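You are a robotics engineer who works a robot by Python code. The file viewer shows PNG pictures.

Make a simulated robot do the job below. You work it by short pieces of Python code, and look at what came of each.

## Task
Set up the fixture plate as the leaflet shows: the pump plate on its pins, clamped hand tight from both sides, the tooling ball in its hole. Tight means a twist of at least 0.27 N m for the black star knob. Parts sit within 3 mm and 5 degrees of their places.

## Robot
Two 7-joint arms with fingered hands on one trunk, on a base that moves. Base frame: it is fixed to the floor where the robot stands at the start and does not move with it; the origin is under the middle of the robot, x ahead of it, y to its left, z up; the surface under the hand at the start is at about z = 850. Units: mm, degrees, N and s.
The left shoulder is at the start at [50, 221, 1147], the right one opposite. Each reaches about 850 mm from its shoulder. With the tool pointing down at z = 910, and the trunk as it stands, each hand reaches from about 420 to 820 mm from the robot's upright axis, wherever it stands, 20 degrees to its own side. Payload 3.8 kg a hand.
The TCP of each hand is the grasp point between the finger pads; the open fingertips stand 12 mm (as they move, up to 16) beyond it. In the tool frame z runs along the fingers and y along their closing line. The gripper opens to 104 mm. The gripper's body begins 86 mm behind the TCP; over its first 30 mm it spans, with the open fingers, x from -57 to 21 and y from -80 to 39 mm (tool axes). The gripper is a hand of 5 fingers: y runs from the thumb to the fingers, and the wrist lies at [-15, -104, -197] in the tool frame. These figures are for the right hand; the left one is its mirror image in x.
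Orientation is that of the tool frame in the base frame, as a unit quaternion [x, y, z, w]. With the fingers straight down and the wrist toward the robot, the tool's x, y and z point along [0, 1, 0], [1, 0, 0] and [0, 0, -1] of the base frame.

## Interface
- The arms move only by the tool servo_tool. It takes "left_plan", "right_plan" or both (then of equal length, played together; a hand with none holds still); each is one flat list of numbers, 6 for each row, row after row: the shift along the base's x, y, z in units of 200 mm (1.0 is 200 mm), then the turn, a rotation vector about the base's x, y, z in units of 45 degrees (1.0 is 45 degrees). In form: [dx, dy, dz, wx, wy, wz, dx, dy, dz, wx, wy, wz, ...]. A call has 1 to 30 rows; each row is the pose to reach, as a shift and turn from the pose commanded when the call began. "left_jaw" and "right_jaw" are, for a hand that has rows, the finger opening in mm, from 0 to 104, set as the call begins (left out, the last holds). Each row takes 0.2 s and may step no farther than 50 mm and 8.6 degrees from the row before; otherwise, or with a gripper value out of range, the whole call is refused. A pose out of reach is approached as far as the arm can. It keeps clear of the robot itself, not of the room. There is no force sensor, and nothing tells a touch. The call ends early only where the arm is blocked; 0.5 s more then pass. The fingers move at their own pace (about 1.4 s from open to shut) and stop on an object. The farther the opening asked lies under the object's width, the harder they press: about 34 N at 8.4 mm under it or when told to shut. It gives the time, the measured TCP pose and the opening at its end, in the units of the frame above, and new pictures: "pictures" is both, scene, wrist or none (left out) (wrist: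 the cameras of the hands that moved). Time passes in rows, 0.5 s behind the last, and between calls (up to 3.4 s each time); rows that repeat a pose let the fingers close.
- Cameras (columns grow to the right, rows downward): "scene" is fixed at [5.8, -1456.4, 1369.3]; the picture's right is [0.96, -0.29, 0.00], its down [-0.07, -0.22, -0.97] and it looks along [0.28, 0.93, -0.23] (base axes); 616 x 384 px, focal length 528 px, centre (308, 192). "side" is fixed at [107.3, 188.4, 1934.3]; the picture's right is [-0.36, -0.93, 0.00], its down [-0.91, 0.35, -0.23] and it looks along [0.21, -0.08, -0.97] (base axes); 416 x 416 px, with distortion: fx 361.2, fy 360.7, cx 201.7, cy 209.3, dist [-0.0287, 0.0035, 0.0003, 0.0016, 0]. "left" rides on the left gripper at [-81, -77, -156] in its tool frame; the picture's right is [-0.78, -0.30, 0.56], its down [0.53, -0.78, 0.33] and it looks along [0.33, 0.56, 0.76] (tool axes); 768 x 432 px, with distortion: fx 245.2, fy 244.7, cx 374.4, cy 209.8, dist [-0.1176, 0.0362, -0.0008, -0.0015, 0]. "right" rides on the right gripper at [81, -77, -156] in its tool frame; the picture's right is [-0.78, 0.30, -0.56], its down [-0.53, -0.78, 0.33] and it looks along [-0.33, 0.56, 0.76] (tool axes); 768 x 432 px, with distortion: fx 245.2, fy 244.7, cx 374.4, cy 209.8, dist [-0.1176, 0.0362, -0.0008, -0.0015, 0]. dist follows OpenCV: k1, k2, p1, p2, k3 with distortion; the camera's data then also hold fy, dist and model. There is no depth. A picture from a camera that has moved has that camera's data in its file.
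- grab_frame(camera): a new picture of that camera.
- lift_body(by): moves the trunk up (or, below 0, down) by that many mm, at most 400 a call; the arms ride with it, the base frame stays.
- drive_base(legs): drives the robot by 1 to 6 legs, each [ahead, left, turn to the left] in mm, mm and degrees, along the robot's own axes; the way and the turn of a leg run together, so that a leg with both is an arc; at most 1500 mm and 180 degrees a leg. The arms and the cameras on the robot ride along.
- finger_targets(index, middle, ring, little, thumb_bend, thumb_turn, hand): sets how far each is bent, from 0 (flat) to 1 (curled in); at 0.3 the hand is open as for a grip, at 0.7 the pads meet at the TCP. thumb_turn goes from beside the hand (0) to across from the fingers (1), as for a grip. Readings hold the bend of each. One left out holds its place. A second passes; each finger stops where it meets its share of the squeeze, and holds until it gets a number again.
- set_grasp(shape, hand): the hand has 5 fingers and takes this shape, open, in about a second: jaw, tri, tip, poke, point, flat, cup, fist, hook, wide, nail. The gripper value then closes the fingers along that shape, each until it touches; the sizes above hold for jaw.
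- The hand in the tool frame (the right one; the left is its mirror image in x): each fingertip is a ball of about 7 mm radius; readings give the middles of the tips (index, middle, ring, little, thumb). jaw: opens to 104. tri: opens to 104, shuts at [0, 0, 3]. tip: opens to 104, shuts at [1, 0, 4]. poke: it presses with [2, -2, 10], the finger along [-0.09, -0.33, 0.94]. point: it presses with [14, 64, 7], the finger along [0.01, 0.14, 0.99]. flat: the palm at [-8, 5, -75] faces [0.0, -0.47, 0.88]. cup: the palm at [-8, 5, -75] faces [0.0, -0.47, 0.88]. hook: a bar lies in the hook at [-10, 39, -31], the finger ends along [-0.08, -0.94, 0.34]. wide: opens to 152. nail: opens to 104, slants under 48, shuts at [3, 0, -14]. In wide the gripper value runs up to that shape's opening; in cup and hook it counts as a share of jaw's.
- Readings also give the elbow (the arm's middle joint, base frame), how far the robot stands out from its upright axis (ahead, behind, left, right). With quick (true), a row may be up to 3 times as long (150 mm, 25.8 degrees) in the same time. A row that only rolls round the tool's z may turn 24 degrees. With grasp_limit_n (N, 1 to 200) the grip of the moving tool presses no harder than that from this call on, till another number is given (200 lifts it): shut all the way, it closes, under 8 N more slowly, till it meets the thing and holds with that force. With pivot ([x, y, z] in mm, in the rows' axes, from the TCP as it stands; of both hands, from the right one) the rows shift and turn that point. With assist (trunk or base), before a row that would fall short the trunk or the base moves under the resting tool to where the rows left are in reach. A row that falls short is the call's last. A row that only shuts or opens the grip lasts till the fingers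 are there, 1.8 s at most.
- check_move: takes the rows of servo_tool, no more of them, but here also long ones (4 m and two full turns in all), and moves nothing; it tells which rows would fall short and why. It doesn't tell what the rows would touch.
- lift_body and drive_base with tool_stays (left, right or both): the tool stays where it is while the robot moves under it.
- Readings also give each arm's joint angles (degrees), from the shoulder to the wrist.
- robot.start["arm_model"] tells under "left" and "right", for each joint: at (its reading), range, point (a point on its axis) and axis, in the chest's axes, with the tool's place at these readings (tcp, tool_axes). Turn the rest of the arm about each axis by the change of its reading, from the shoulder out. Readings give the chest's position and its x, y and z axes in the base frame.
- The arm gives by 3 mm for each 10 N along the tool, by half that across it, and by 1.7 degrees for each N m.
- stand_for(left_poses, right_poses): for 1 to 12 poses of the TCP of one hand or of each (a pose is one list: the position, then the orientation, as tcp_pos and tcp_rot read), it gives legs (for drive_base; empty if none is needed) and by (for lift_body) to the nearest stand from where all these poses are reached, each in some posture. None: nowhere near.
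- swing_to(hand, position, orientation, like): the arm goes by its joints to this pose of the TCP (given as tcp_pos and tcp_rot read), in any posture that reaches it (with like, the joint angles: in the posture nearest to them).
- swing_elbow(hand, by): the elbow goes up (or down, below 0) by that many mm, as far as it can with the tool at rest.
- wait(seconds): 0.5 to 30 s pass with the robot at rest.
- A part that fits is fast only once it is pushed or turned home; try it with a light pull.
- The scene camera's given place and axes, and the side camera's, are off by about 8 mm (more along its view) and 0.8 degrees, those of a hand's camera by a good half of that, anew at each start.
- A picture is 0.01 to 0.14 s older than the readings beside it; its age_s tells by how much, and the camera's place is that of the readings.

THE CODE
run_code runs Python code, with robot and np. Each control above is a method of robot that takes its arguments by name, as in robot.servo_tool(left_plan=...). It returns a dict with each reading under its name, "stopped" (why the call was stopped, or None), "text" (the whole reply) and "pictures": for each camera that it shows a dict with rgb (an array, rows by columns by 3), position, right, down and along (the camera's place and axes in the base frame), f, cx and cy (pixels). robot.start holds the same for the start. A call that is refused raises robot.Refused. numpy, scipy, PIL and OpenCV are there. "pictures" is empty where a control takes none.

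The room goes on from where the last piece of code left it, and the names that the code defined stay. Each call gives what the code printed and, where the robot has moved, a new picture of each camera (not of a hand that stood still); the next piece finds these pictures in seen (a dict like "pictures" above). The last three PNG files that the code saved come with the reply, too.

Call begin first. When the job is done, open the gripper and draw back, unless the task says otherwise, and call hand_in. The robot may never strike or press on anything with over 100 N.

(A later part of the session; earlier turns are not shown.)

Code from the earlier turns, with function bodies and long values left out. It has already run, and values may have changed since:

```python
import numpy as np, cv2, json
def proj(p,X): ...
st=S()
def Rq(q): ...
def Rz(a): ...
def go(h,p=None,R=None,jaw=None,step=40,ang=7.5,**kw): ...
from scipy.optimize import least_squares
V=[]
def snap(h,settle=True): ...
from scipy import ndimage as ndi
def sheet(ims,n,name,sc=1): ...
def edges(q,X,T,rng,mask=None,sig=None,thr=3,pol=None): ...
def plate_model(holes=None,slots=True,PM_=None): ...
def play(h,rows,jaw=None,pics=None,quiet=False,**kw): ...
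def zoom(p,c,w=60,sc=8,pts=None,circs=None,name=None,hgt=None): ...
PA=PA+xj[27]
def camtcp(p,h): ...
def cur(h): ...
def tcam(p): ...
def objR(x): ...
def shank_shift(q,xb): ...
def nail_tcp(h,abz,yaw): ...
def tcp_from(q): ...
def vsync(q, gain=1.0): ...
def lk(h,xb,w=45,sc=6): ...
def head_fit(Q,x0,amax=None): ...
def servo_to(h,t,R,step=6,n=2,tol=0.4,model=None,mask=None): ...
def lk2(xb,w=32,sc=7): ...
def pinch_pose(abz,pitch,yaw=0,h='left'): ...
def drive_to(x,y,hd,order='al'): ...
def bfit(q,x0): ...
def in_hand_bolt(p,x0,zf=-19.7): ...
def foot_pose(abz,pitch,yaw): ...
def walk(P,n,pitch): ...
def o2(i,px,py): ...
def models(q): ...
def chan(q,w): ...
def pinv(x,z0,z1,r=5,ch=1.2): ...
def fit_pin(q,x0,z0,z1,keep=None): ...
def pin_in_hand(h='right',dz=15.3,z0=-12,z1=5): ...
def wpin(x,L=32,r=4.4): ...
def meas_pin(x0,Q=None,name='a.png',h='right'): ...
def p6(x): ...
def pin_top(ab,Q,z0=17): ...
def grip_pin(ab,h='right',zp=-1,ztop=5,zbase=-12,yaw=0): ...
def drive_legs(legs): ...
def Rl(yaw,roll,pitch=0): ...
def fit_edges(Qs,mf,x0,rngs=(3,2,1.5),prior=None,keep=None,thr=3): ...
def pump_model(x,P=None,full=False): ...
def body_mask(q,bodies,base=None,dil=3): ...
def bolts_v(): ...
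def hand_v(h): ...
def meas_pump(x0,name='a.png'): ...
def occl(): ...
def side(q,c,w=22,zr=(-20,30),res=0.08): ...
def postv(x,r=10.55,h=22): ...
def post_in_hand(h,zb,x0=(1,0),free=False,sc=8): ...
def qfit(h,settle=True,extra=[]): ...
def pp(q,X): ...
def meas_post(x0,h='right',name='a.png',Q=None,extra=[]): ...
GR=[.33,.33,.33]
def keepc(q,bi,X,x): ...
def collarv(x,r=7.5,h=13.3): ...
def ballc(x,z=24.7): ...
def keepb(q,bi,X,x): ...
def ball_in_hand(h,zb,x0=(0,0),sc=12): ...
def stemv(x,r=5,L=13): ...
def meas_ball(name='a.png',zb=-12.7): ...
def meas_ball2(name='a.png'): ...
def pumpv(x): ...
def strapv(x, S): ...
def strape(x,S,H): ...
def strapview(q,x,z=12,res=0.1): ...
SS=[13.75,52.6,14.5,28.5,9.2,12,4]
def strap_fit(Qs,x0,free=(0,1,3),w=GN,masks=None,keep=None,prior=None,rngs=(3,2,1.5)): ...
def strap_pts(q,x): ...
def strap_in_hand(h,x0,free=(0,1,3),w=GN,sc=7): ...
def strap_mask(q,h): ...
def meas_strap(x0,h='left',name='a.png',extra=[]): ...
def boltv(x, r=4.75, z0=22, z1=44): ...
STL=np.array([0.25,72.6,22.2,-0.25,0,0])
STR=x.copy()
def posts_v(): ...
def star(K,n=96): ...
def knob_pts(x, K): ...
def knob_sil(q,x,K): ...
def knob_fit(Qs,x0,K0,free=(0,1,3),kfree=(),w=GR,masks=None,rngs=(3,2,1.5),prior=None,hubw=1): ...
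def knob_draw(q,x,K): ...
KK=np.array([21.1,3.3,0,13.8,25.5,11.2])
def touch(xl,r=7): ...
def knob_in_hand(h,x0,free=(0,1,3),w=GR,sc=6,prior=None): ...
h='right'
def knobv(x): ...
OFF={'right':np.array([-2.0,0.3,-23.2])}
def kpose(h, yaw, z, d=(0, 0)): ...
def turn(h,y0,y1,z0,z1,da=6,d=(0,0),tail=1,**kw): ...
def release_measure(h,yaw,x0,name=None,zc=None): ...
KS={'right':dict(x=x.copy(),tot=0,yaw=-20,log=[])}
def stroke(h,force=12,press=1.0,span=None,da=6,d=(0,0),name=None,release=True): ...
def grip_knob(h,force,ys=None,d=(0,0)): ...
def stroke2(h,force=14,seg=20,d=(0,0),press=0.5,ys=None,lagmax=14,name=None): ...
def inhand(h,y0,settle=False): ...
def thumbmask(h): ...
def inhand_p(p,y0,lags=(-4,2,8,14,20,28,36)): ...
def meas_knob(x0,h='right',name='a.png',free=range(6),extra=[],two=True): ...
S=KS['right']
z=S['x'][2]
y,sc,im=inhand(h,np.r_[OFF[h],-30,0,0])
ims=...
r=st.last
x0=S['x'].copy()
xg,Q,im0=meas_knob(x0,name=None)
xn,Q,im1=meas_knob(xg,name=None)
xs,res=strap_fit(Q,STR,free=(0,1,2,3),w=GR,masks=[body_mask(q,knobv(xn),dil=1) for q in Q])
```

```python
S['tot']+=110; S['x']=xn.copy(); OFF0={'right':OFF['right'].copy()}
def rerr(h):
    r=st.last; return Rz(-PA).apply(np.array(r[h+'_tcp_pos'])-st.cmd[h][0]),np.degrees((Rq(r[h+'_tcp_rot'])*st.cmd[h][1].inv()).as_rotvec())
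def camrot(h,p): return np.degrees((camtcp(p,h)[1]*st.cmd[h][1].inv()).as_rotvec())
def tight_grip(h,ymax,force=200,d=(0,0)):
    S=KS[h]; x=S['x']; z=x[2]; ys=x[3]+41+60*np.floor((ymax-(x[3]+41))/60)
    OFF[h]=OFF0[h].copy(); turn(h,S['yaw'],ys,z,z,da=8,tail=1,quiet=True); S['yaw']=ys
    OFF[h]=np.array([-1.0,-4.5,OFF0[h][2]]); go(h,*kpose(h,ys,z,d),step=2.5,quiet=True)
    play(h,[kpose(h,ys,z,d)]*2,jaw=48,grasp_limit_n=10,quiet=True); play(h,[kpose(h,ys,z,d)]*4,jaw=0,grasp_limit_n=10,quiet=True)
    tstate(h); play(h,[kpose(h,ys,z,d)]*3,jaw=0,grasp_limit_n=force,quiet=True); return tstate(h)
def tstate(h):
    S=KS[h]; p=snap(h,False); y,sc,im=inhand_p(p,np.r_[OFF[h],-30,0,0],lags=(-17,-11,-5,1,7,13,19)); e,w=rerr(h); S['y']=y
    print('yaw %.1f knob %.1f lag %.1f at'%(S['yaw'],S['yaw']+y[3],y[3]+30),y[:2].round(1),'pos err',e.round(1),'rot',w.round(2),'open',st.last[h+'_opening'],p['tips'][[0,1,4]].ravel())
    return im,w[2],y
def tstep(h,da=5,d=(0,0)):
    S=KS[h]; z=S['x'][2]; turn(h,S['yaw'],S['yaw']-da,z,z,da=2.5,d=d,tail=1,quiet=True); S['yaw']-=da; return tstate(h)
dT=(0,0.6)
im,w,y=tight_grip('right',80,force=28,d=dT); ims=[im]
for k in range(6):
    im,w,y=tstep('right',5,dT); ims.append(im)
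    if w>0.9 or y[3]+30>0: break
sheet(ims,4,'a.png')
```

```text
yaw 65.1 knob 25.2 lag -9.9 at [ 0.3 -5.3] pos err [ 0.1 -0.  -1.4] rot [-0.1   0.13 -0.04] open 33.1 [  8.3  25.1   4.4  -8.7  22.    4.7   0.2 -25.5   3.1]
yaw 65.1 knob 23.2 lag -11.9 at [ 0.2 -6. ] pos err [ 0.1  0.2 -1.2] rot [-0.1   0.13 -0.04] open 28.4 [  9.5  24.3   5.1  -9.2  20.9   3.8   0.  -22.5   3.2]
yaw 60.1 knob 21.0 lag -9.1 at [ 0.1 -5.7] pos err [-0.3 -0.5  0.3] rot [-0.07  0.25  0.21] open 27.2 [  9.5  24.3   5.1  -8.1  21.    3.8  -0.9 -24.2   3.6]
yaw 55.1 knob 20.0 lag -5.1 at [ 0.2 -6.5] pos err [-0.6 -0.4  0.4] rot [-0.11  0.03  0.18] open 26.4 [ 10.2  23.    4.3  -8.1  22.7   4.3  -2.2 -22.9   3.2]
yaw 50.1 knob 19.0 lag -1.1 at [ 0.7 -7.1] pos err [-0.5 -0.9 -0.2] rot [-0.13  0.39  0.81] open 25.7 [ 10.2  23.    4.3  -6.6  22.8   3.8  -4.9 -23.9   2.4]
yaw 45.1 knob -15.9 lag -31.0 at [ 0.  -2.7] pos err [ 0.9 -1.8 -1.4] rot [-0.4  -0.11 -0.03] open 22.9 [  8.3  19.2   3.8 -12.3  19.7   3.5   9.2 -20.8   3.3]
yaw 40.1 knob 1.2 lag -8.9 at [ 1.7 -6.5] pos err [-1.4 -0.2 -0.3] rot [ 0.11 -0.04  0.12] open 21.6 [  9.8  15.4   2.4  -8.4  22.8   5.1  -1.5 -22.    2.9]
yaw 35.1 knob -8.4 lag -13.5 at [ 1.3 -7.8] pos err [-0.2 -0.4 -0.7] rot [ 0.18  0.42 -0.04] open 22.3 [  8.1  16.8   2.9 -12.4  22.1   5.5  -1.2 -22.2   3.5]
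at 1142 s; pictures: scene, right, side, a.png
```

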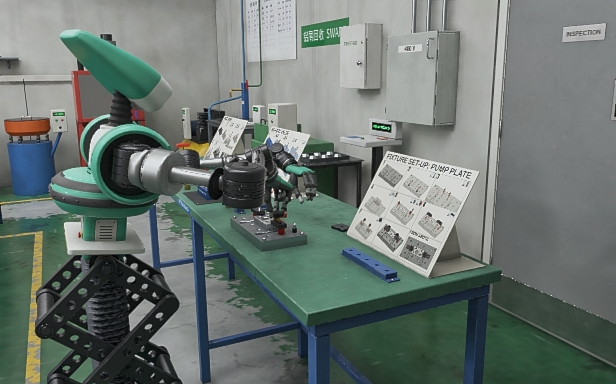

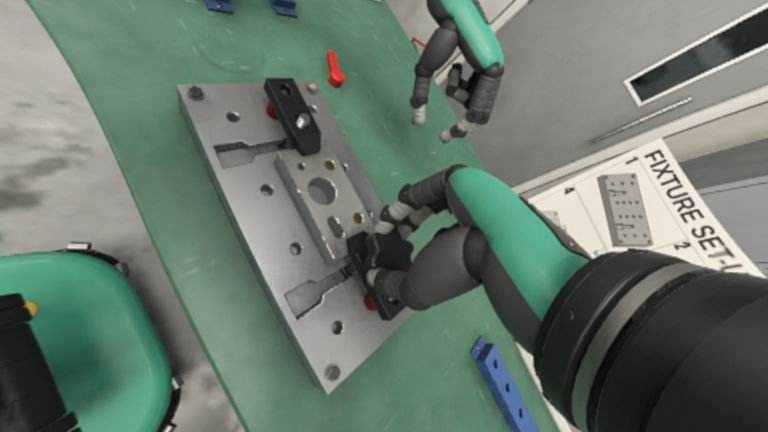

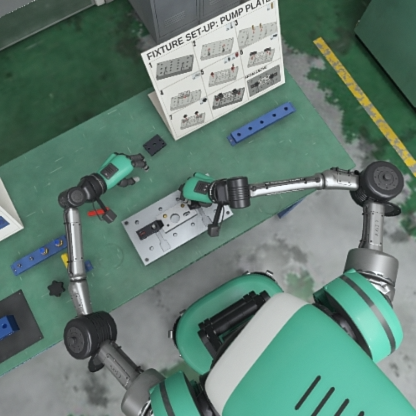

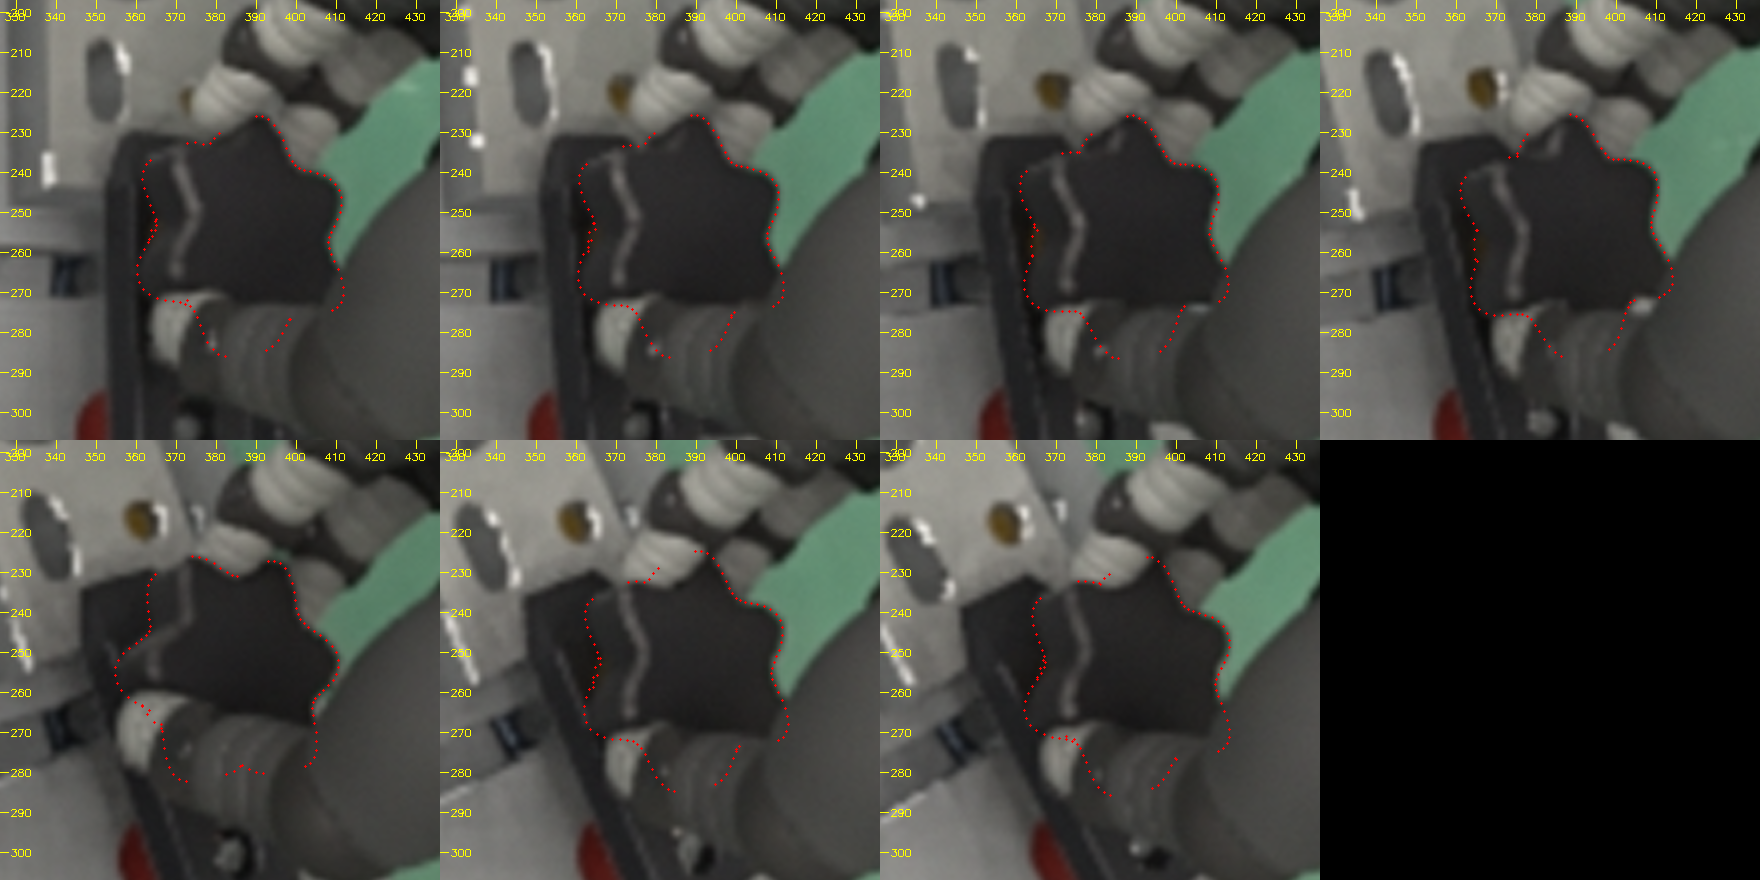

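```python
play(h,[st.cmd[h]]*4,jaw=62,quiet=True)
z=S['x'][2]; OFF[h]=OFF0[h].copy(); go(h,*kpose(h,S['yaw'],z),step=2.5,quiet=True)
turn(h,S['yaw'],-20,z,z,da=8,quiet=True); S['yaw']=-20
best=None
p=snap(h); y,sc,im=inhand_p(p,np.r_[OFF[h],-30,0,0],lags=(-25,-15,-5,5,15,25)); print(y,sc)
xn,Q,im1=meas_knob([0.1,-72.5,34.8,-20+y[3],0,0],name=None); S['x']=xn.copy()
xs,res=strap_fit(Q,STR,free=(0,1,2,3),w=GR,masks=[body_mask(q,knobv(xn),dil=1) for q in Q]); print('strap',xs,res)
sheet(im1,2,'a.png')
zoom(Q[0],proj(Q[0],[-10,-72,10]),40,10,[pp(Q[0],plate_model()[0])],name='b.png')
```

```text
[ -3.55   0.76 -23.2  -49.9    0.     0.  ] 20.044842167383514
knob [ -0.1  -72.99  34.5  -69.78   0.51  -0.37] 0.19 tcp [  3.38 -74.52  57.71] cmd [  2.48 -72.97  58.03] open 64.3
strap [  0.78 -72.23  21.72 179.37   0.     0.  ] 0.18898586552525165
at 1149 s; pictures: scene, right, side, a.png, b.png
```

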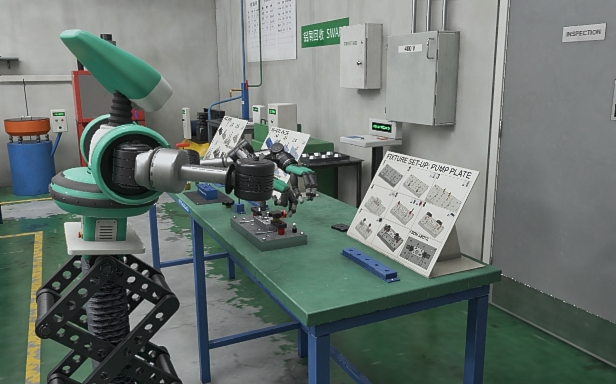

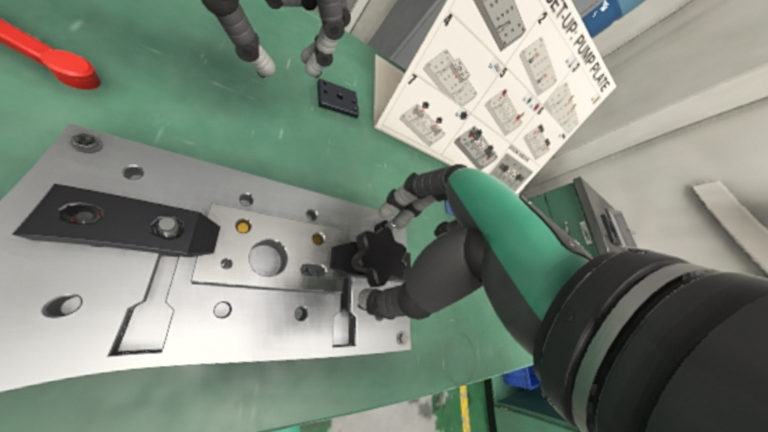

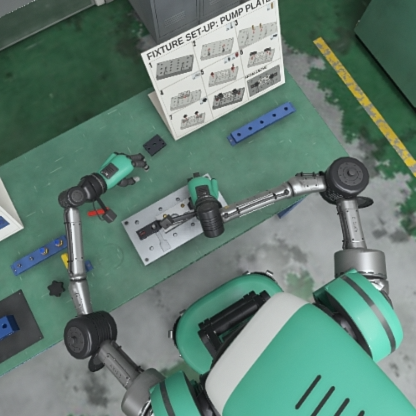

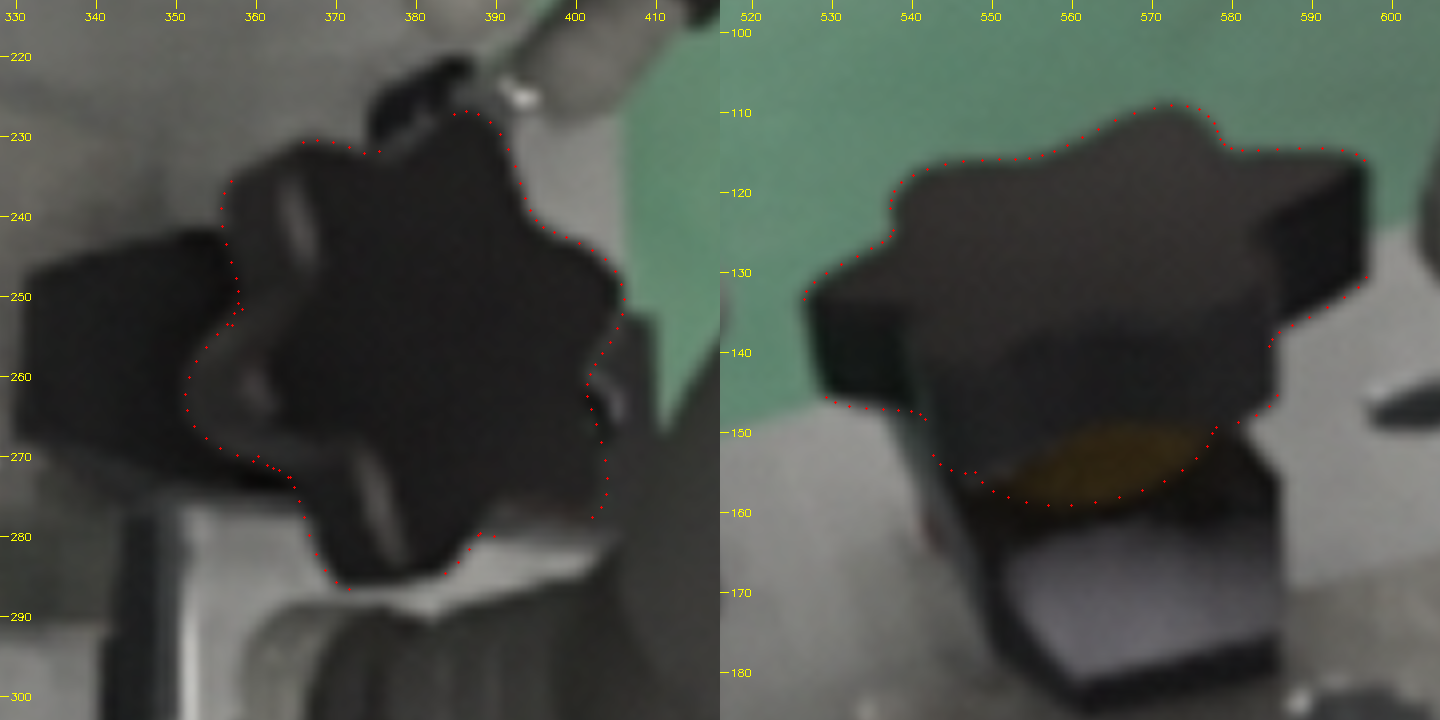

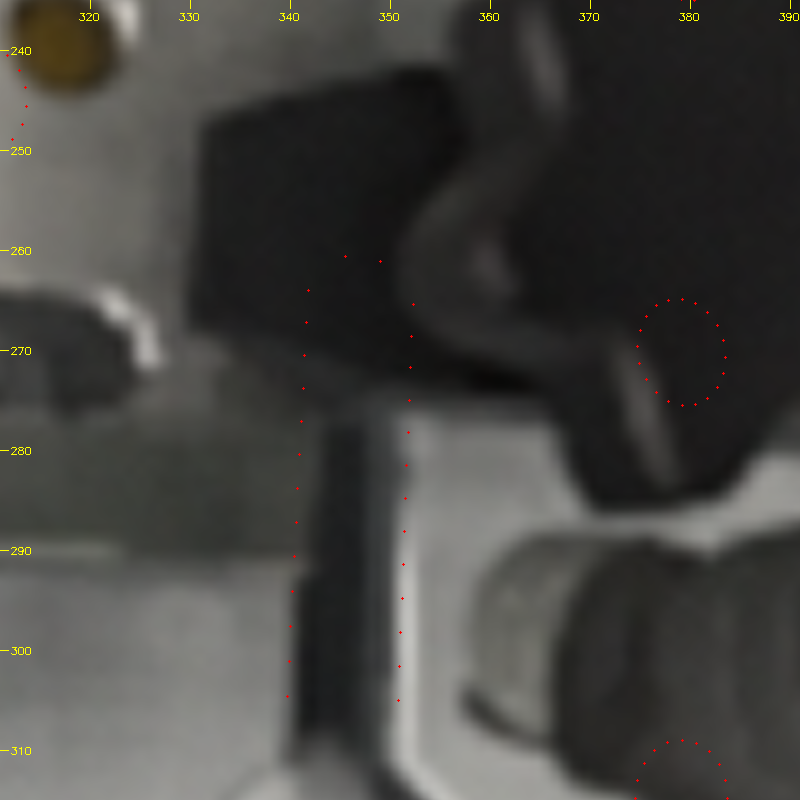

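```python
im,w,y=tight_grip('right',95,force=20,d=dT); ims=[im]; da=5
for k in range(14):
    im,w,y=tstep('right',da,dT); ims.append(im); lag=y[3]+30; tx=st.last['right_fingertips'][4][0]
    if lag>-8: da=2.5
    if w>0.6 or lag>-4.5 or tx<-3.2 or lag<-20: break
sheet(ims[-8:],4,'a.png')
```

```text
yaw 91.2 knob 48.7 lag -12.5 at [-0.5 -4.1] pos err [-0.1 -1.6  1.1] rot [ 0.01 -0.11  0.02] open 35.3 [  9.3  26.4   3.9  -9.1  23.7   2.7   0.6 -25.    3.1]
yaw 91.2 knob 48.7 lag -12.5 at [-0.8 -3.9] pos err [-0.1 -1.4  1.3] rot [ 0.01 -0.11  0.02] open 31.8 [ 10.2  24.2   4.6  -9.5  21.8   4.8  -0.3 -24.    2.3]
yaw 86.2 knob 43.6 lag -12.6 at [-0.6 -4.1] pos err [-0.5 -1.5  0.9] rot [ 0.13 -0.22  0.09] open 31.8 [ 10.2  24.2   4.6  -9.5  21.8   4.8  -0.3 -24.    2.3]
yaw 81.2 knob 38.7 lag -12.5 at [-0.4 -4.9] pos err [-0.4 -1.4  1. ] rot [ 0.12 -0.11  0.27] open 30.4 [  8.4  24.1   3.9 -10.2  22.    3.9  -0.2 -23.1   2.7]
yaw 76.2 knob 36.9 lag -9.3 at [ 0.  -5.9] pos err [-1.  -0.6  1.3] rot [0.   0.   0.34] open 30.1 [  8.9  23.3   3.8  -8.8  21.8   4.7  -2.4 -23.1   3.7]
yaw 71.2 knob 36.7 lag -4.5 at [ 0.3 -6.4] pos err [-1.6 -0.6  1.4] rot [ 0.11 -0.01  0.52] open 29.9 [  9.8  23.1   4.5  -8.4  22.8   3.5  -4.3 -22.8   3.5]
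at 1160 s; pictures: scene, right, side, a.png
```

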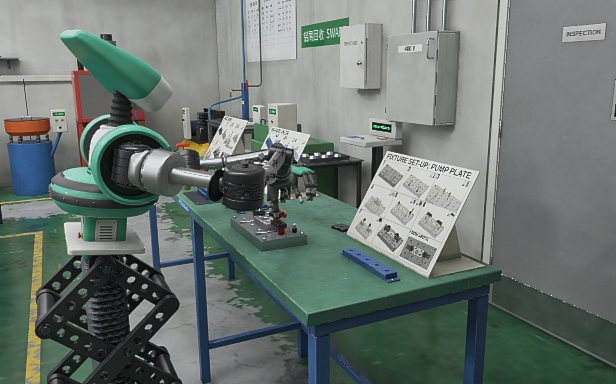

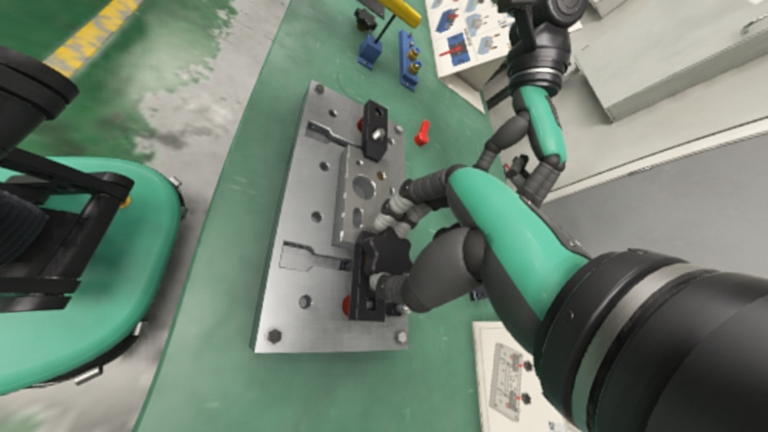

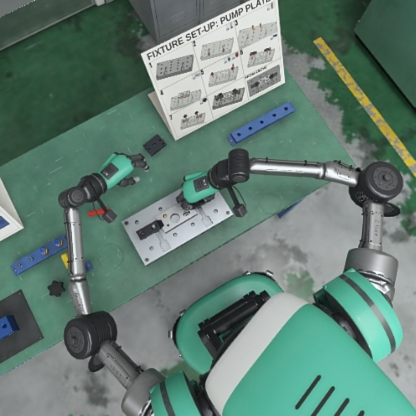

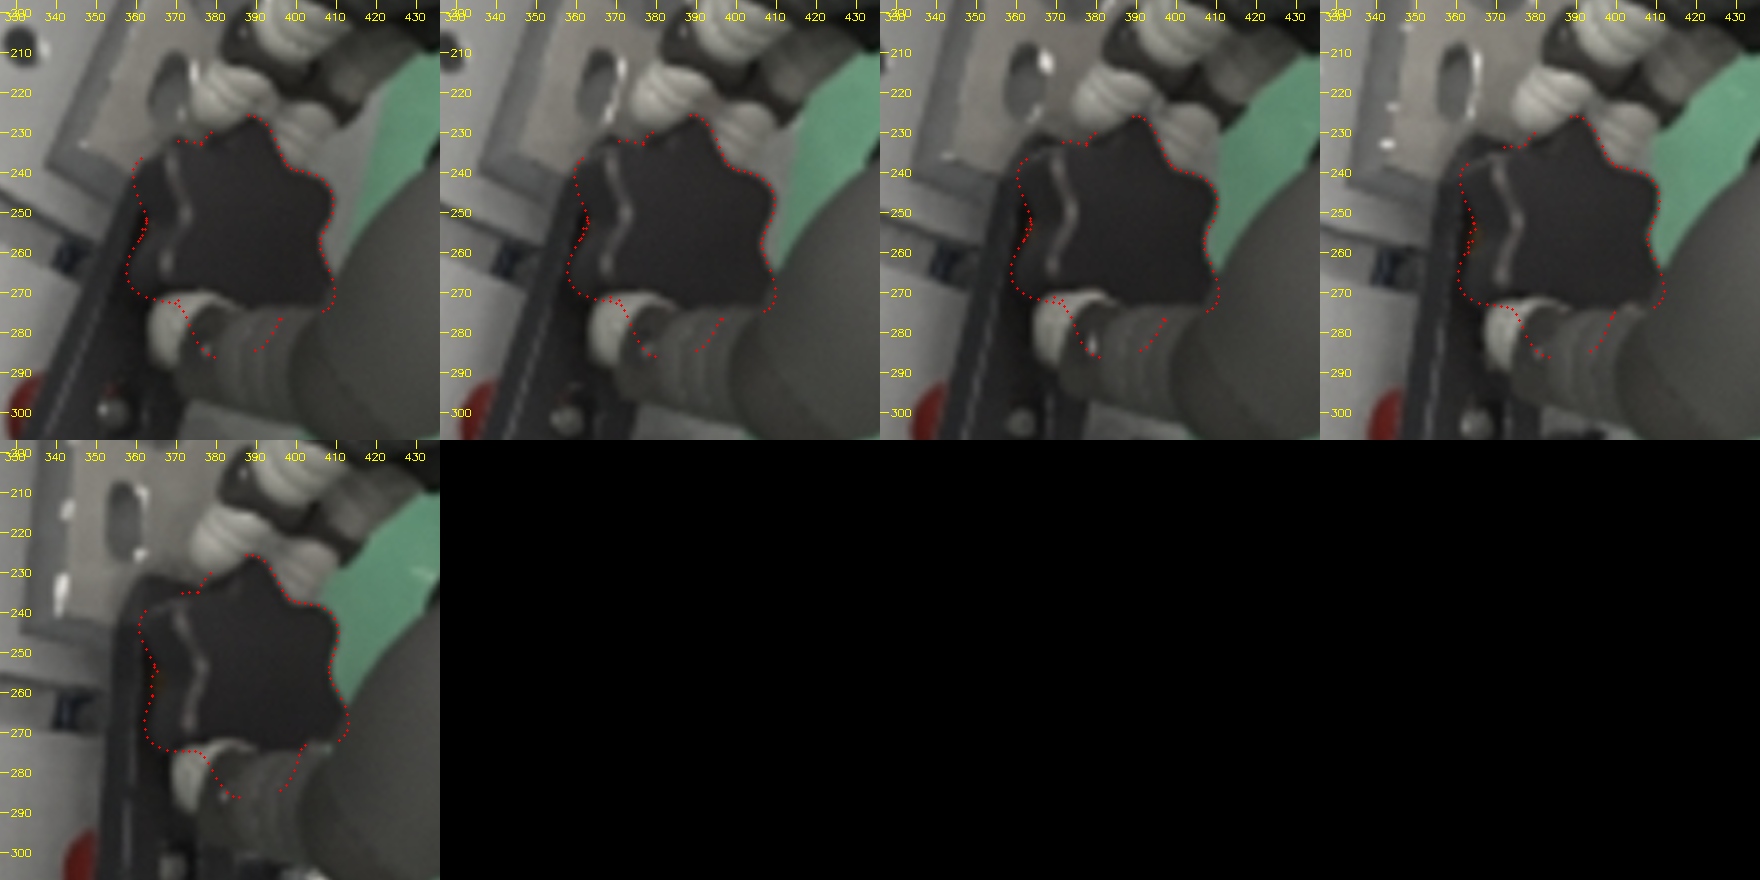

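```python
play(h,[st.cmd[h]]*3,jaw=0,grasp_limit_n=200,quiet=True); im,w,y=tstate(h); ims=[im]
for k in range(5):
    lag=y[3]+30; tx=st.last['right_fingertips'][4][0]
    if w>0.9 or lag>-1.8 or tx<-5.6 or lag<-20: break
    im,w,y=tstep('right',1.5,dT); ims.append(im)
sheet(ims,4,'a.png')
q=qfit('left',False,posts_v()); zoom(q,proj(q,[0,-72,45]),60,7,name='b.png')
```

```text
yaw 71.2 knob 33.2 lag -8.0 at [ 0.6 -8.2] pos err [-4.5 -1.3 -0.7] rot [-0.2   0.36  1.22] open 22.6 [  8.   17.4   3.7 -13.9  20.    4.3  -4.2 -18.9   1.8]
at 1162 s; pictures: scene, right, side, a.png, b.png
```

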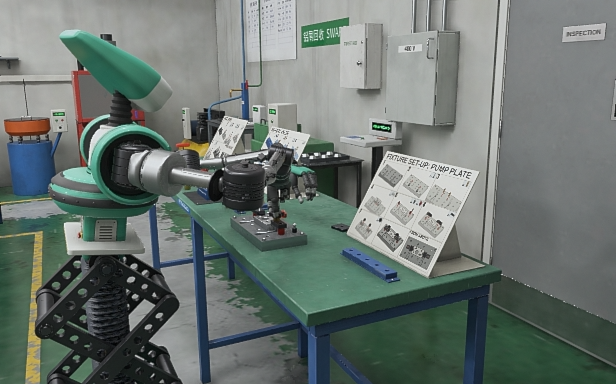

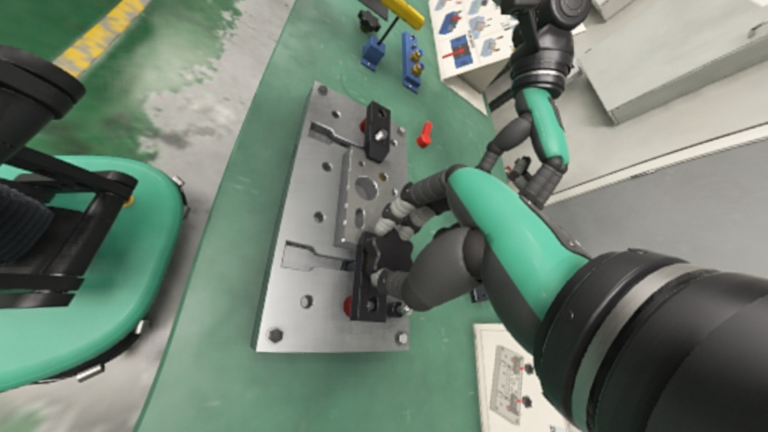

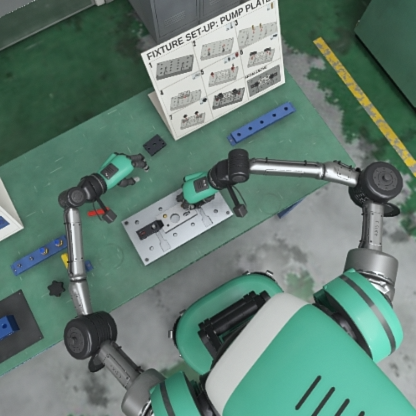

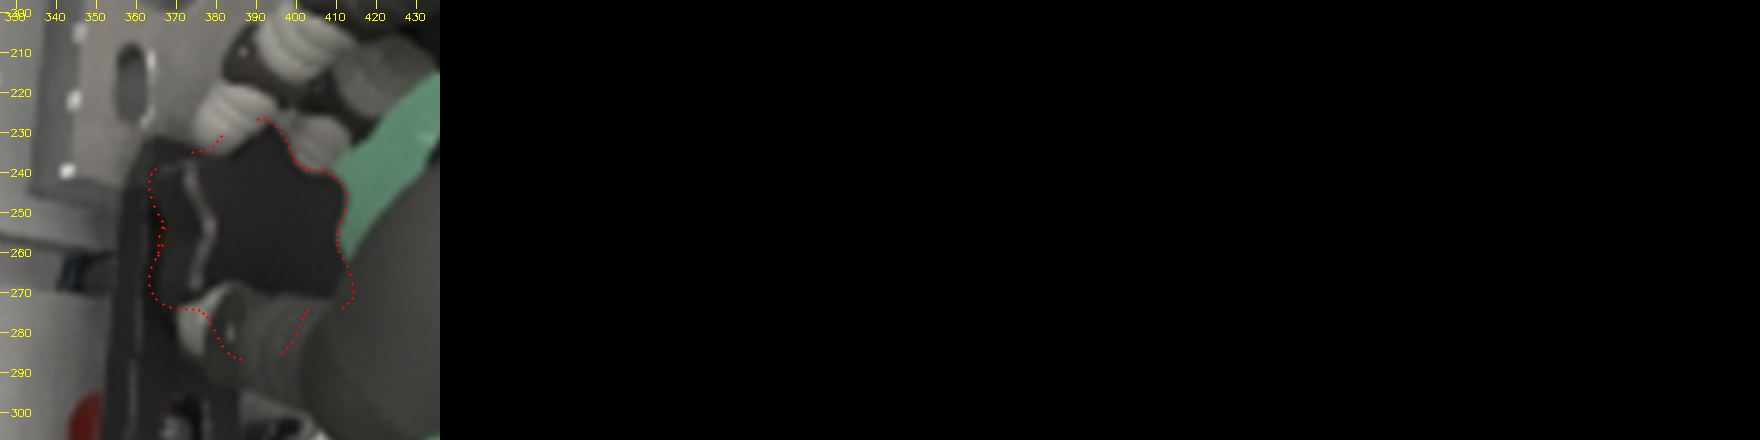

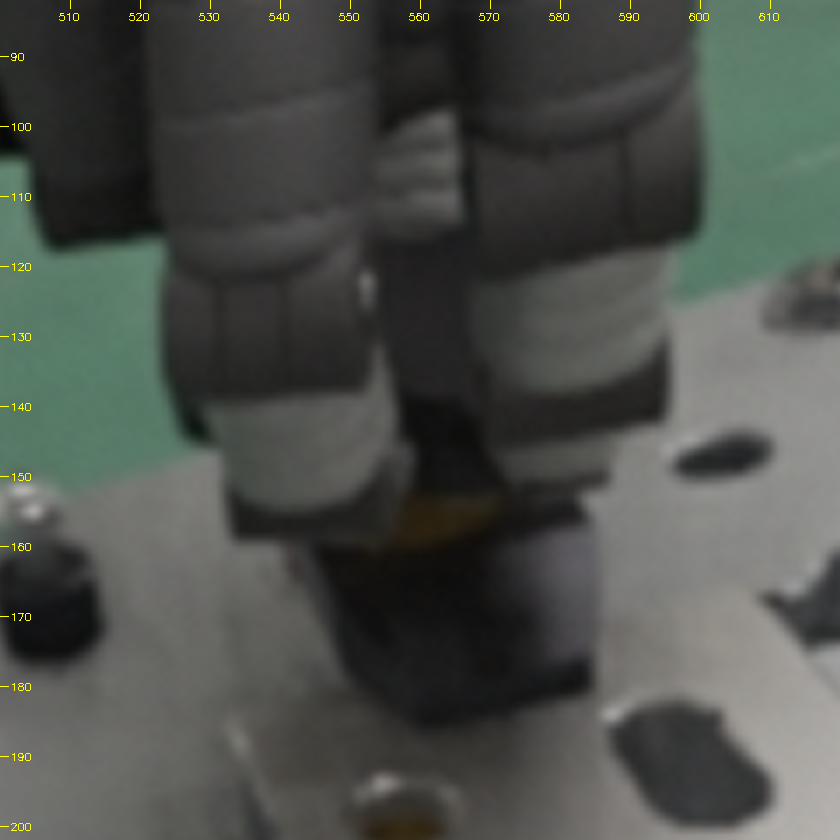

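```python
e0,w0=rerr(h); q0=qfit(h,False,posts_v()+knobv(S['x']))
play(h,[st.cmd[h]]*5,jaw=64,quiet=True); e1,w1=rerr(h); q1=qfit(h,False,posts_v()+knobv(S['x']))
print('spring-back',e0-e1,w0-w1,'by camera',np.degrees((tcp_from(q0)[1]*tcp_from(q1)[1].inv()).as_rotvec()),tcp_from(q0)[0]-tcp_from(q1)[0])
im,w,y=tstate(h)
z=S['x'][2]; OFF[h]=OFF0[h].copy(); go(h,*kpose(h,S['yaw'],z),step=2.5,quiet=True)
turn(h,S['yaw'],-20,z,z,da=8,quiet=True); S['yaw']=-20
p=snap(h); y,sc,im=inhand_p(p,np.r_[OFF[h],-30,0,0],lags=(-25,-15,-5,5,15,25)); print(y,sc)
xn,Q,im1=meas_knob([0.1,-72.5,34.8,-20+y[3],0,0],name=None); S['x']=xn.copy(); print('lobe mod 60',xn[3]%60)
xs,res=strap_fit(Q,STR,free=(0,1,2,3),w=GR,masks=[body_mask(q,knobv(xn),dil=1) for q in Q]); print('strap',xs,res)
sheet(im1,2,'a.png')
```

```text
spring-back [-3.03 -0.5  -1.9 ] [-0.09  0.35  1.27] by camera [-0.05  0.34  1.25] [-2.16  0.75  0.16]
yaw 71.2 knob 41.6 lag 0.4 at [-0.  -4.1] pos err [-1.4 -0.8  1.2] rot [-0.11  0.01 -0.05] open 62.4 [  8.3  38.6   4.5  -9.2  40.6   4.1  -1.4 -40.1   2. ]
[ -2.3   -0.15 -23.2  -58.17   0.     0.  ] 21.100656804119584
knob [ -0.29 -73.32  34.26 -78.7    0.54  -0.06] 0.18 tcp [  2.53 -74.14  56.77] cmd [  2.48 -72.97  57.7 ] open 62.4
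lobe mod 60 41.296583889118736
strap [  0.57 -72.22  21.58 179.26   0.     0.  ] 0.23866382441450912
at 1169 s; pictures: scene, right, side, a.png
```

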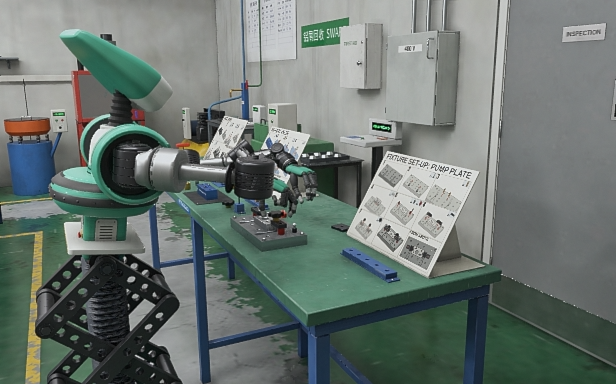

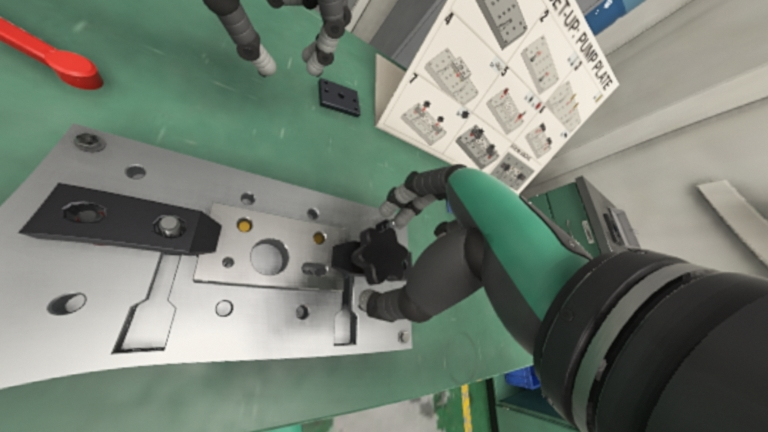

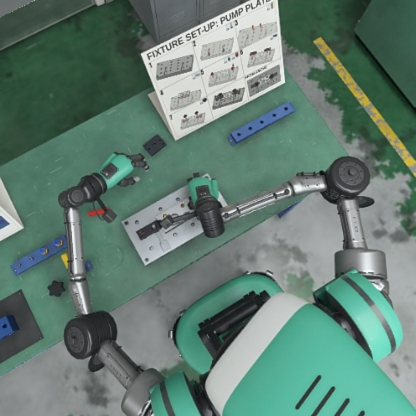

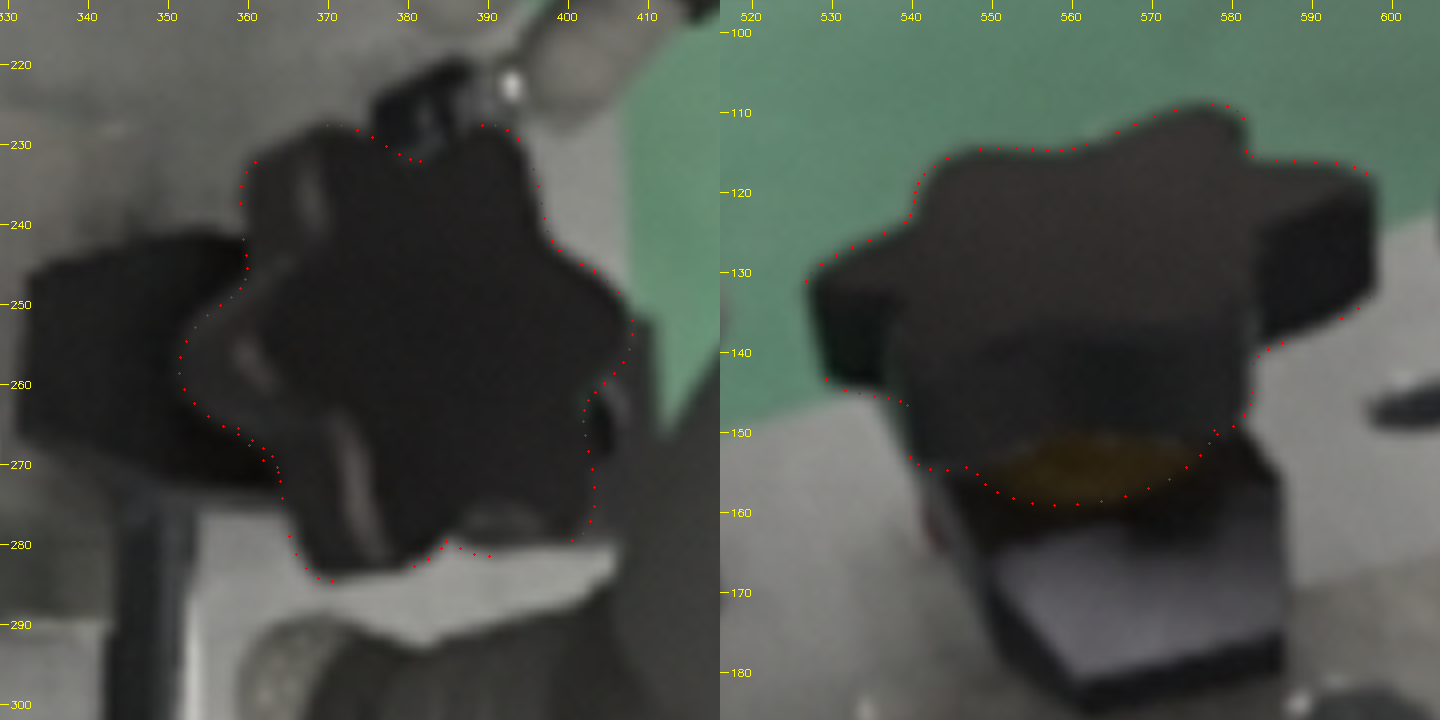

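```python
def test_grip(h,ymax,force=20,d=(0,0),lag=11):
    S=KS[h]; x=S['x']; z=x[2]; ys=x[3]+30-lag+60*np.floor((ymax-(x[3]+30-lag))/60)
    OFF[h]=OFF0[h].copy(); turn(h,S['yaw'],ys,z,z,da=8,tail=1,quiet=True); S['yaw']=ys
    OFF[h]=np.array([-1.0,4.5*lag/11,OFF0[h][2]]); go(h,*kpose(h,ys,z,d),step=2.5,quiet=True)
    play(h,[kpose(h,ys,z,d)]*2,jaw=48,grasp_limit_n=10,quiet=True); play(h,[kpose(h,ys,z,d)]*4,jaw=0,grasp_limit_n=10,quiet=True)
    tstate(h); play(h,[kpose(h,ys,z,d)]*3,jaw=0,grasp_limit_n=force,quiet=True); return tstate(h)
im,w,y=test_grip('right',10,force=18,d=(-0.8,0.6)); ims=[im]; k0=S['yaw']+y[3]
for k in range(8):
    im,w,y=tstep('right',-3,(-0.8,0.6)); ims.append(im); lag=y[3]+30; tx=st.last['right_fingertips'][4][0]
    if w<-0.5 or lag<4 or tx>3.5 or lag>22: break
sheet(ims[-8:],4,'a.png')
```

```text
yaw 0.3 knob -17.8 lag 11.9 at [1.6 3.2] pos err [ 0.1 -0.4 -2.3] rot [ 0.16  0.01 -0.14] open 33.6 [  8.8  23.4   3.7  -8.9  24.9   3.7  -0.7 -24.    2.1]
yaw 0.3 knob -17.6 lag 12.1 at [1.8 3.5] pos err [ 0.2 -0.3 -2.2] rot [ 0.25 -0.06 -0.14] open 30.9 [  8.8  23.4   3.7  -9.   23.1   4.7   0.4 -22.5   3.4]
yaw 3.3 knob -14.5 lag 12.2 at [1.8 3.5] pos err [ 0.3 -0.9 -1.7] rot [-0.34  0.12 -0.2 ] open 30.7 [  8.8  23.4   3.7  -9.   23.1   4.7   0.4 -22.5   3.4]
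yaw 6.3 knob -12.3 lag 11.5 at [1.6 3.9] pos err [-0.4 -1.  -1.4] rot [-0.11  0.23 -0.18] open 30.2 [  8.8  23.4   3.7  -9.   23.1   4.7   0.4 -22.5   3.4]
yaw 9.3 knob -10.3 lag 10.4 at [1.4 3.8] pos err [-0.1 -1.2 -1.4] rot [-0.28  0.2  -0.15] open 30.1 [  8.8  23.4   3.7  -9.   23.1   4.7   1.1 -22.3   3.3]
yaw 12.3 knob -7.4 lag 10.3 at [1.4 3.7] pos err [ 0.7 -0.8 -0. ] rot [-0.22  0.29 -0.35] open 30.1 [  9.3  22.1   4.3  -9.   23.1   4.7   1.1 -22.3   3.3]
yaw 15.3 knob -6.7 lag 8.0 at [1.2 4.4] pos err [ 0.9 -1.3 -0. ] rot [-0.16 -0.04 -0.36] open 30.1 [  9.3  22.1   4.3  -8.9  22.8   4.    2.1 -23.9   3.2]
yaw 18.3 knob -4.7 lag 7.0 at [1.3 4.4] pos err [ 0.6 -0.9  0.1] rot [-0.33  0.33 -0.63] open 30.1 [  7.9  22.    4.4  -8.9  22.8   4.    3.9 -24.    2.7]
at 1179 s; pictures: scene, right, side, a.png
```

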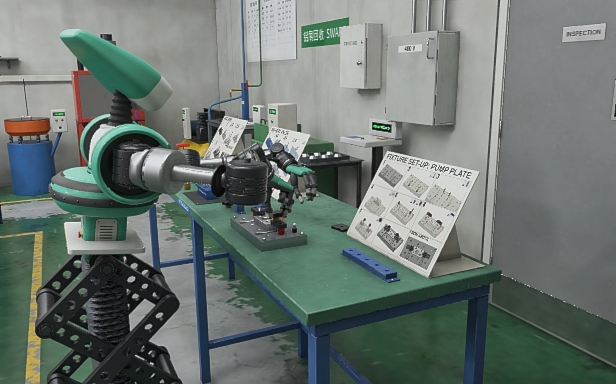

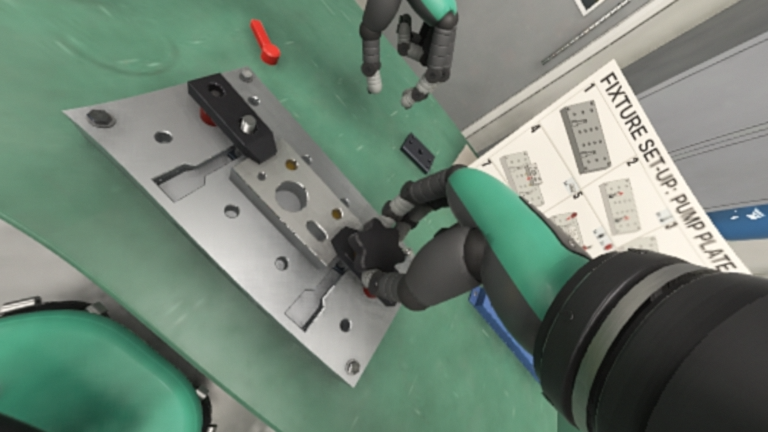

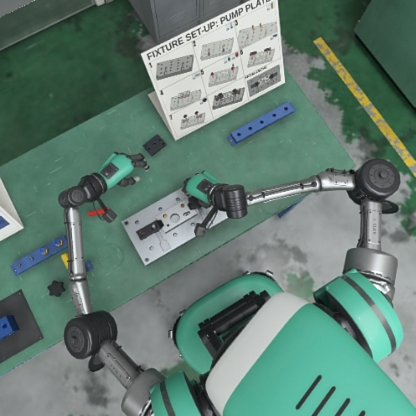

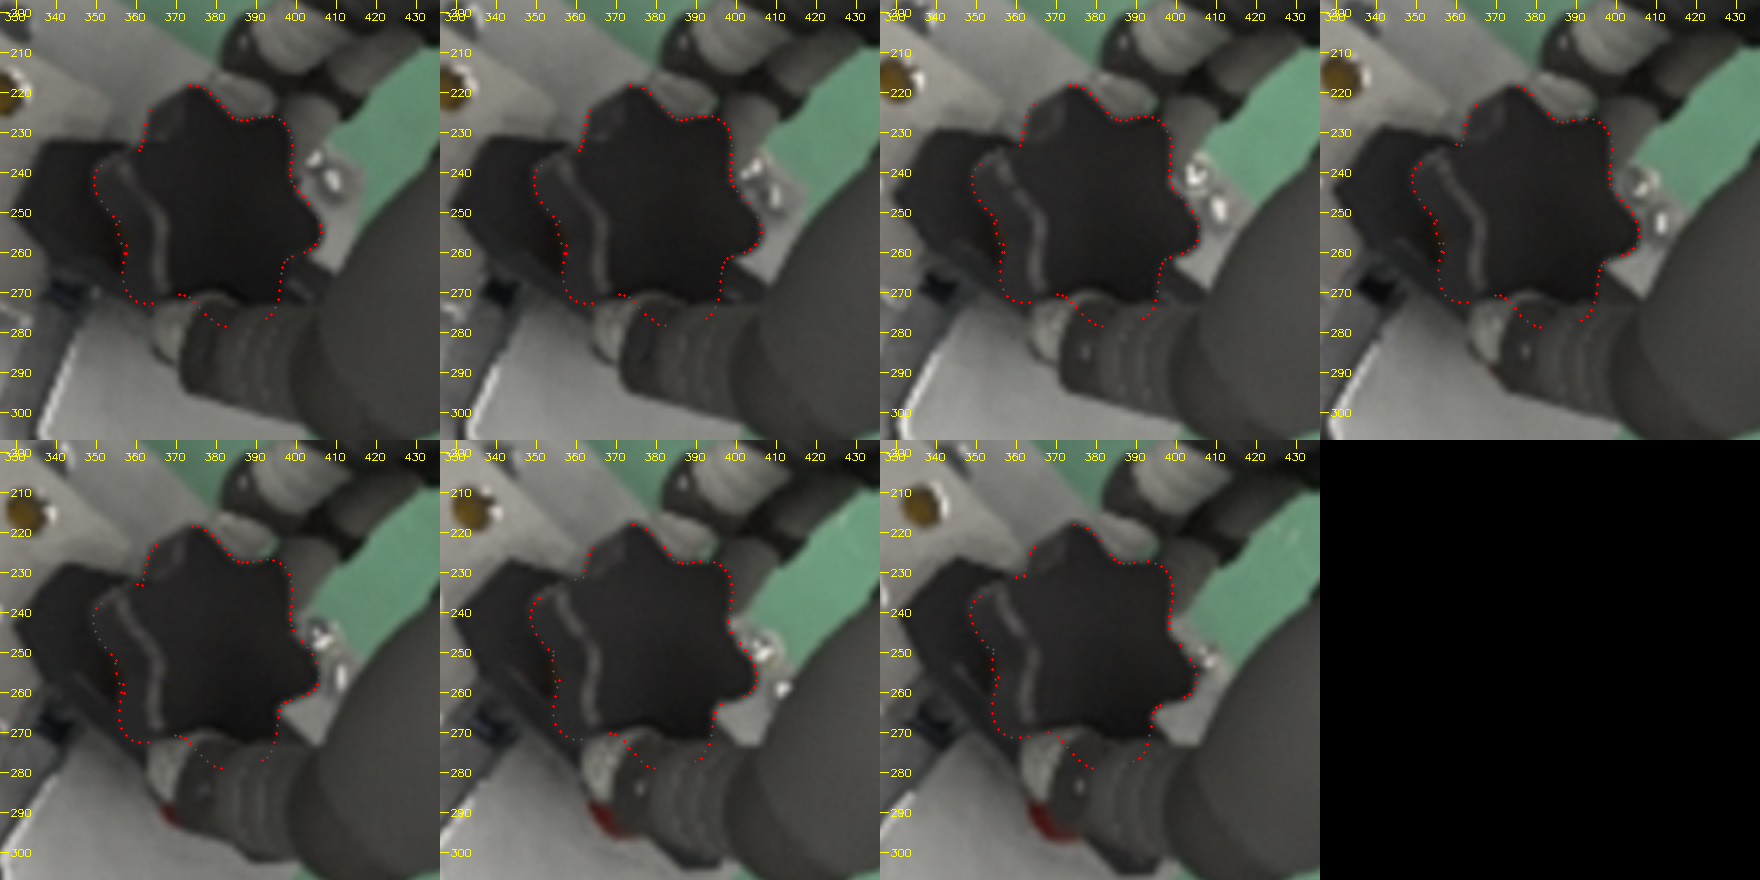

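```python
dd=(-0.8,0.6); z=S['x'][2]
turn(h,S['yaw'],4,z,z,da=2.5,d=dd,quiet=True); S['yaw']=4; tstate(h)
def shift(pa,pb,box):
    # subpixel shift of a patch between two pictures
    x0,y0,x1,y1=box; A=ndi.gaussian_filter(pa['rgb'].astype(float).mean(2),0.8); B=ndi.spline_filter(ndi.gaussian_filter(pb['rgb'].astype(float).mean(2),0.8))
    Y,X=np.mgrid[y0:y1,x0:x1]; a=A[y0:y1,x0:x1].ravel()
    r=least_squares(lambda t:t[2]*ndi.map_coordinates(B,[Y.ravel()+t[1],X.ravel()+t[0]],prefilter=False)+t[3]-a,[0,0,1,0],loss='soft_l1',f_scale=3); return r.x[:2].round(2)
P=[]
for dz in(0,-2,-4,0,2,4,6,0):
    go(h,*kpose(h,4,z+dz,dd),step=1,quiet=True); p=snap('left'); P.append(p); e,w=rerr(h)
    print(dz,'err z',e[2].round(1),'knob',shift(P[0],p,(545,102,592,120)),'strap nose',shift(P[0],p,(555,174,595,192)),'heel',shift(P[0],p,(536,146,550,170)),'ref',shift(P[0],p,(592,135,625,156)))
sheet([zoom(P[i],(562,145),50,7) for i in(0,2,6)],3,'a.png',0.85)
```

```text
yaw 4.0 knob -10.3 lag 15.7 at [0.9 2. ] pos err [-0.5 -1.7 -1.4] rot [ 0.16  0.02 -0.01] open 29.5 [  9.4  21.4   3.7  -8.9  23.4   4.3  -4.1 -22.3   2.8]
0 err z -1.1 knob [0. 0.] strap nose [0. 0.] heel [0. 0.] ref [0. 0.]
-2 err z 0.3 knob [-0.29  1.  ] strap nose [-0.23  0.03] heel [-0.26  0.34] ref [-0.23  0.02]
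-4 err z 1.7 knob [0.37 1.1 ] strap nose [-0.38  0.12] heel [-0.21  0.7 ] ref [-0.4   0.09]
0 err z -1.6 knob [1.97 0.83] strap nose [-0.    0.06] heel [-0.02  0.42] ref [0.14 0.07]
2 err z -3.1 knob [2.57 0.31] strap nose [ 0.62 -0.14] heel [ 0.28 -0.08] ref [ 0.54 -0.1 ]
4 err z -3.4 knob [1.72 0.28] strap nose [ 0.6  -0.28] heel [ 0.15 -0.45] ref [ 0.62 -0.22]
6 err z -5.1 knob [1.76 0.02] strap nose [ 0.88 -0.39] heel [ 0.3  -0.87] ref [ 0.84 -0.32]
0 err z -1.7 knob [-0.2   0.91] strap nose [-0.23 -0.08] heel [-0.28  0.31] ref [-0.21 -0.03]
at 1191 s; pictures: scene, right, side, a.png
```

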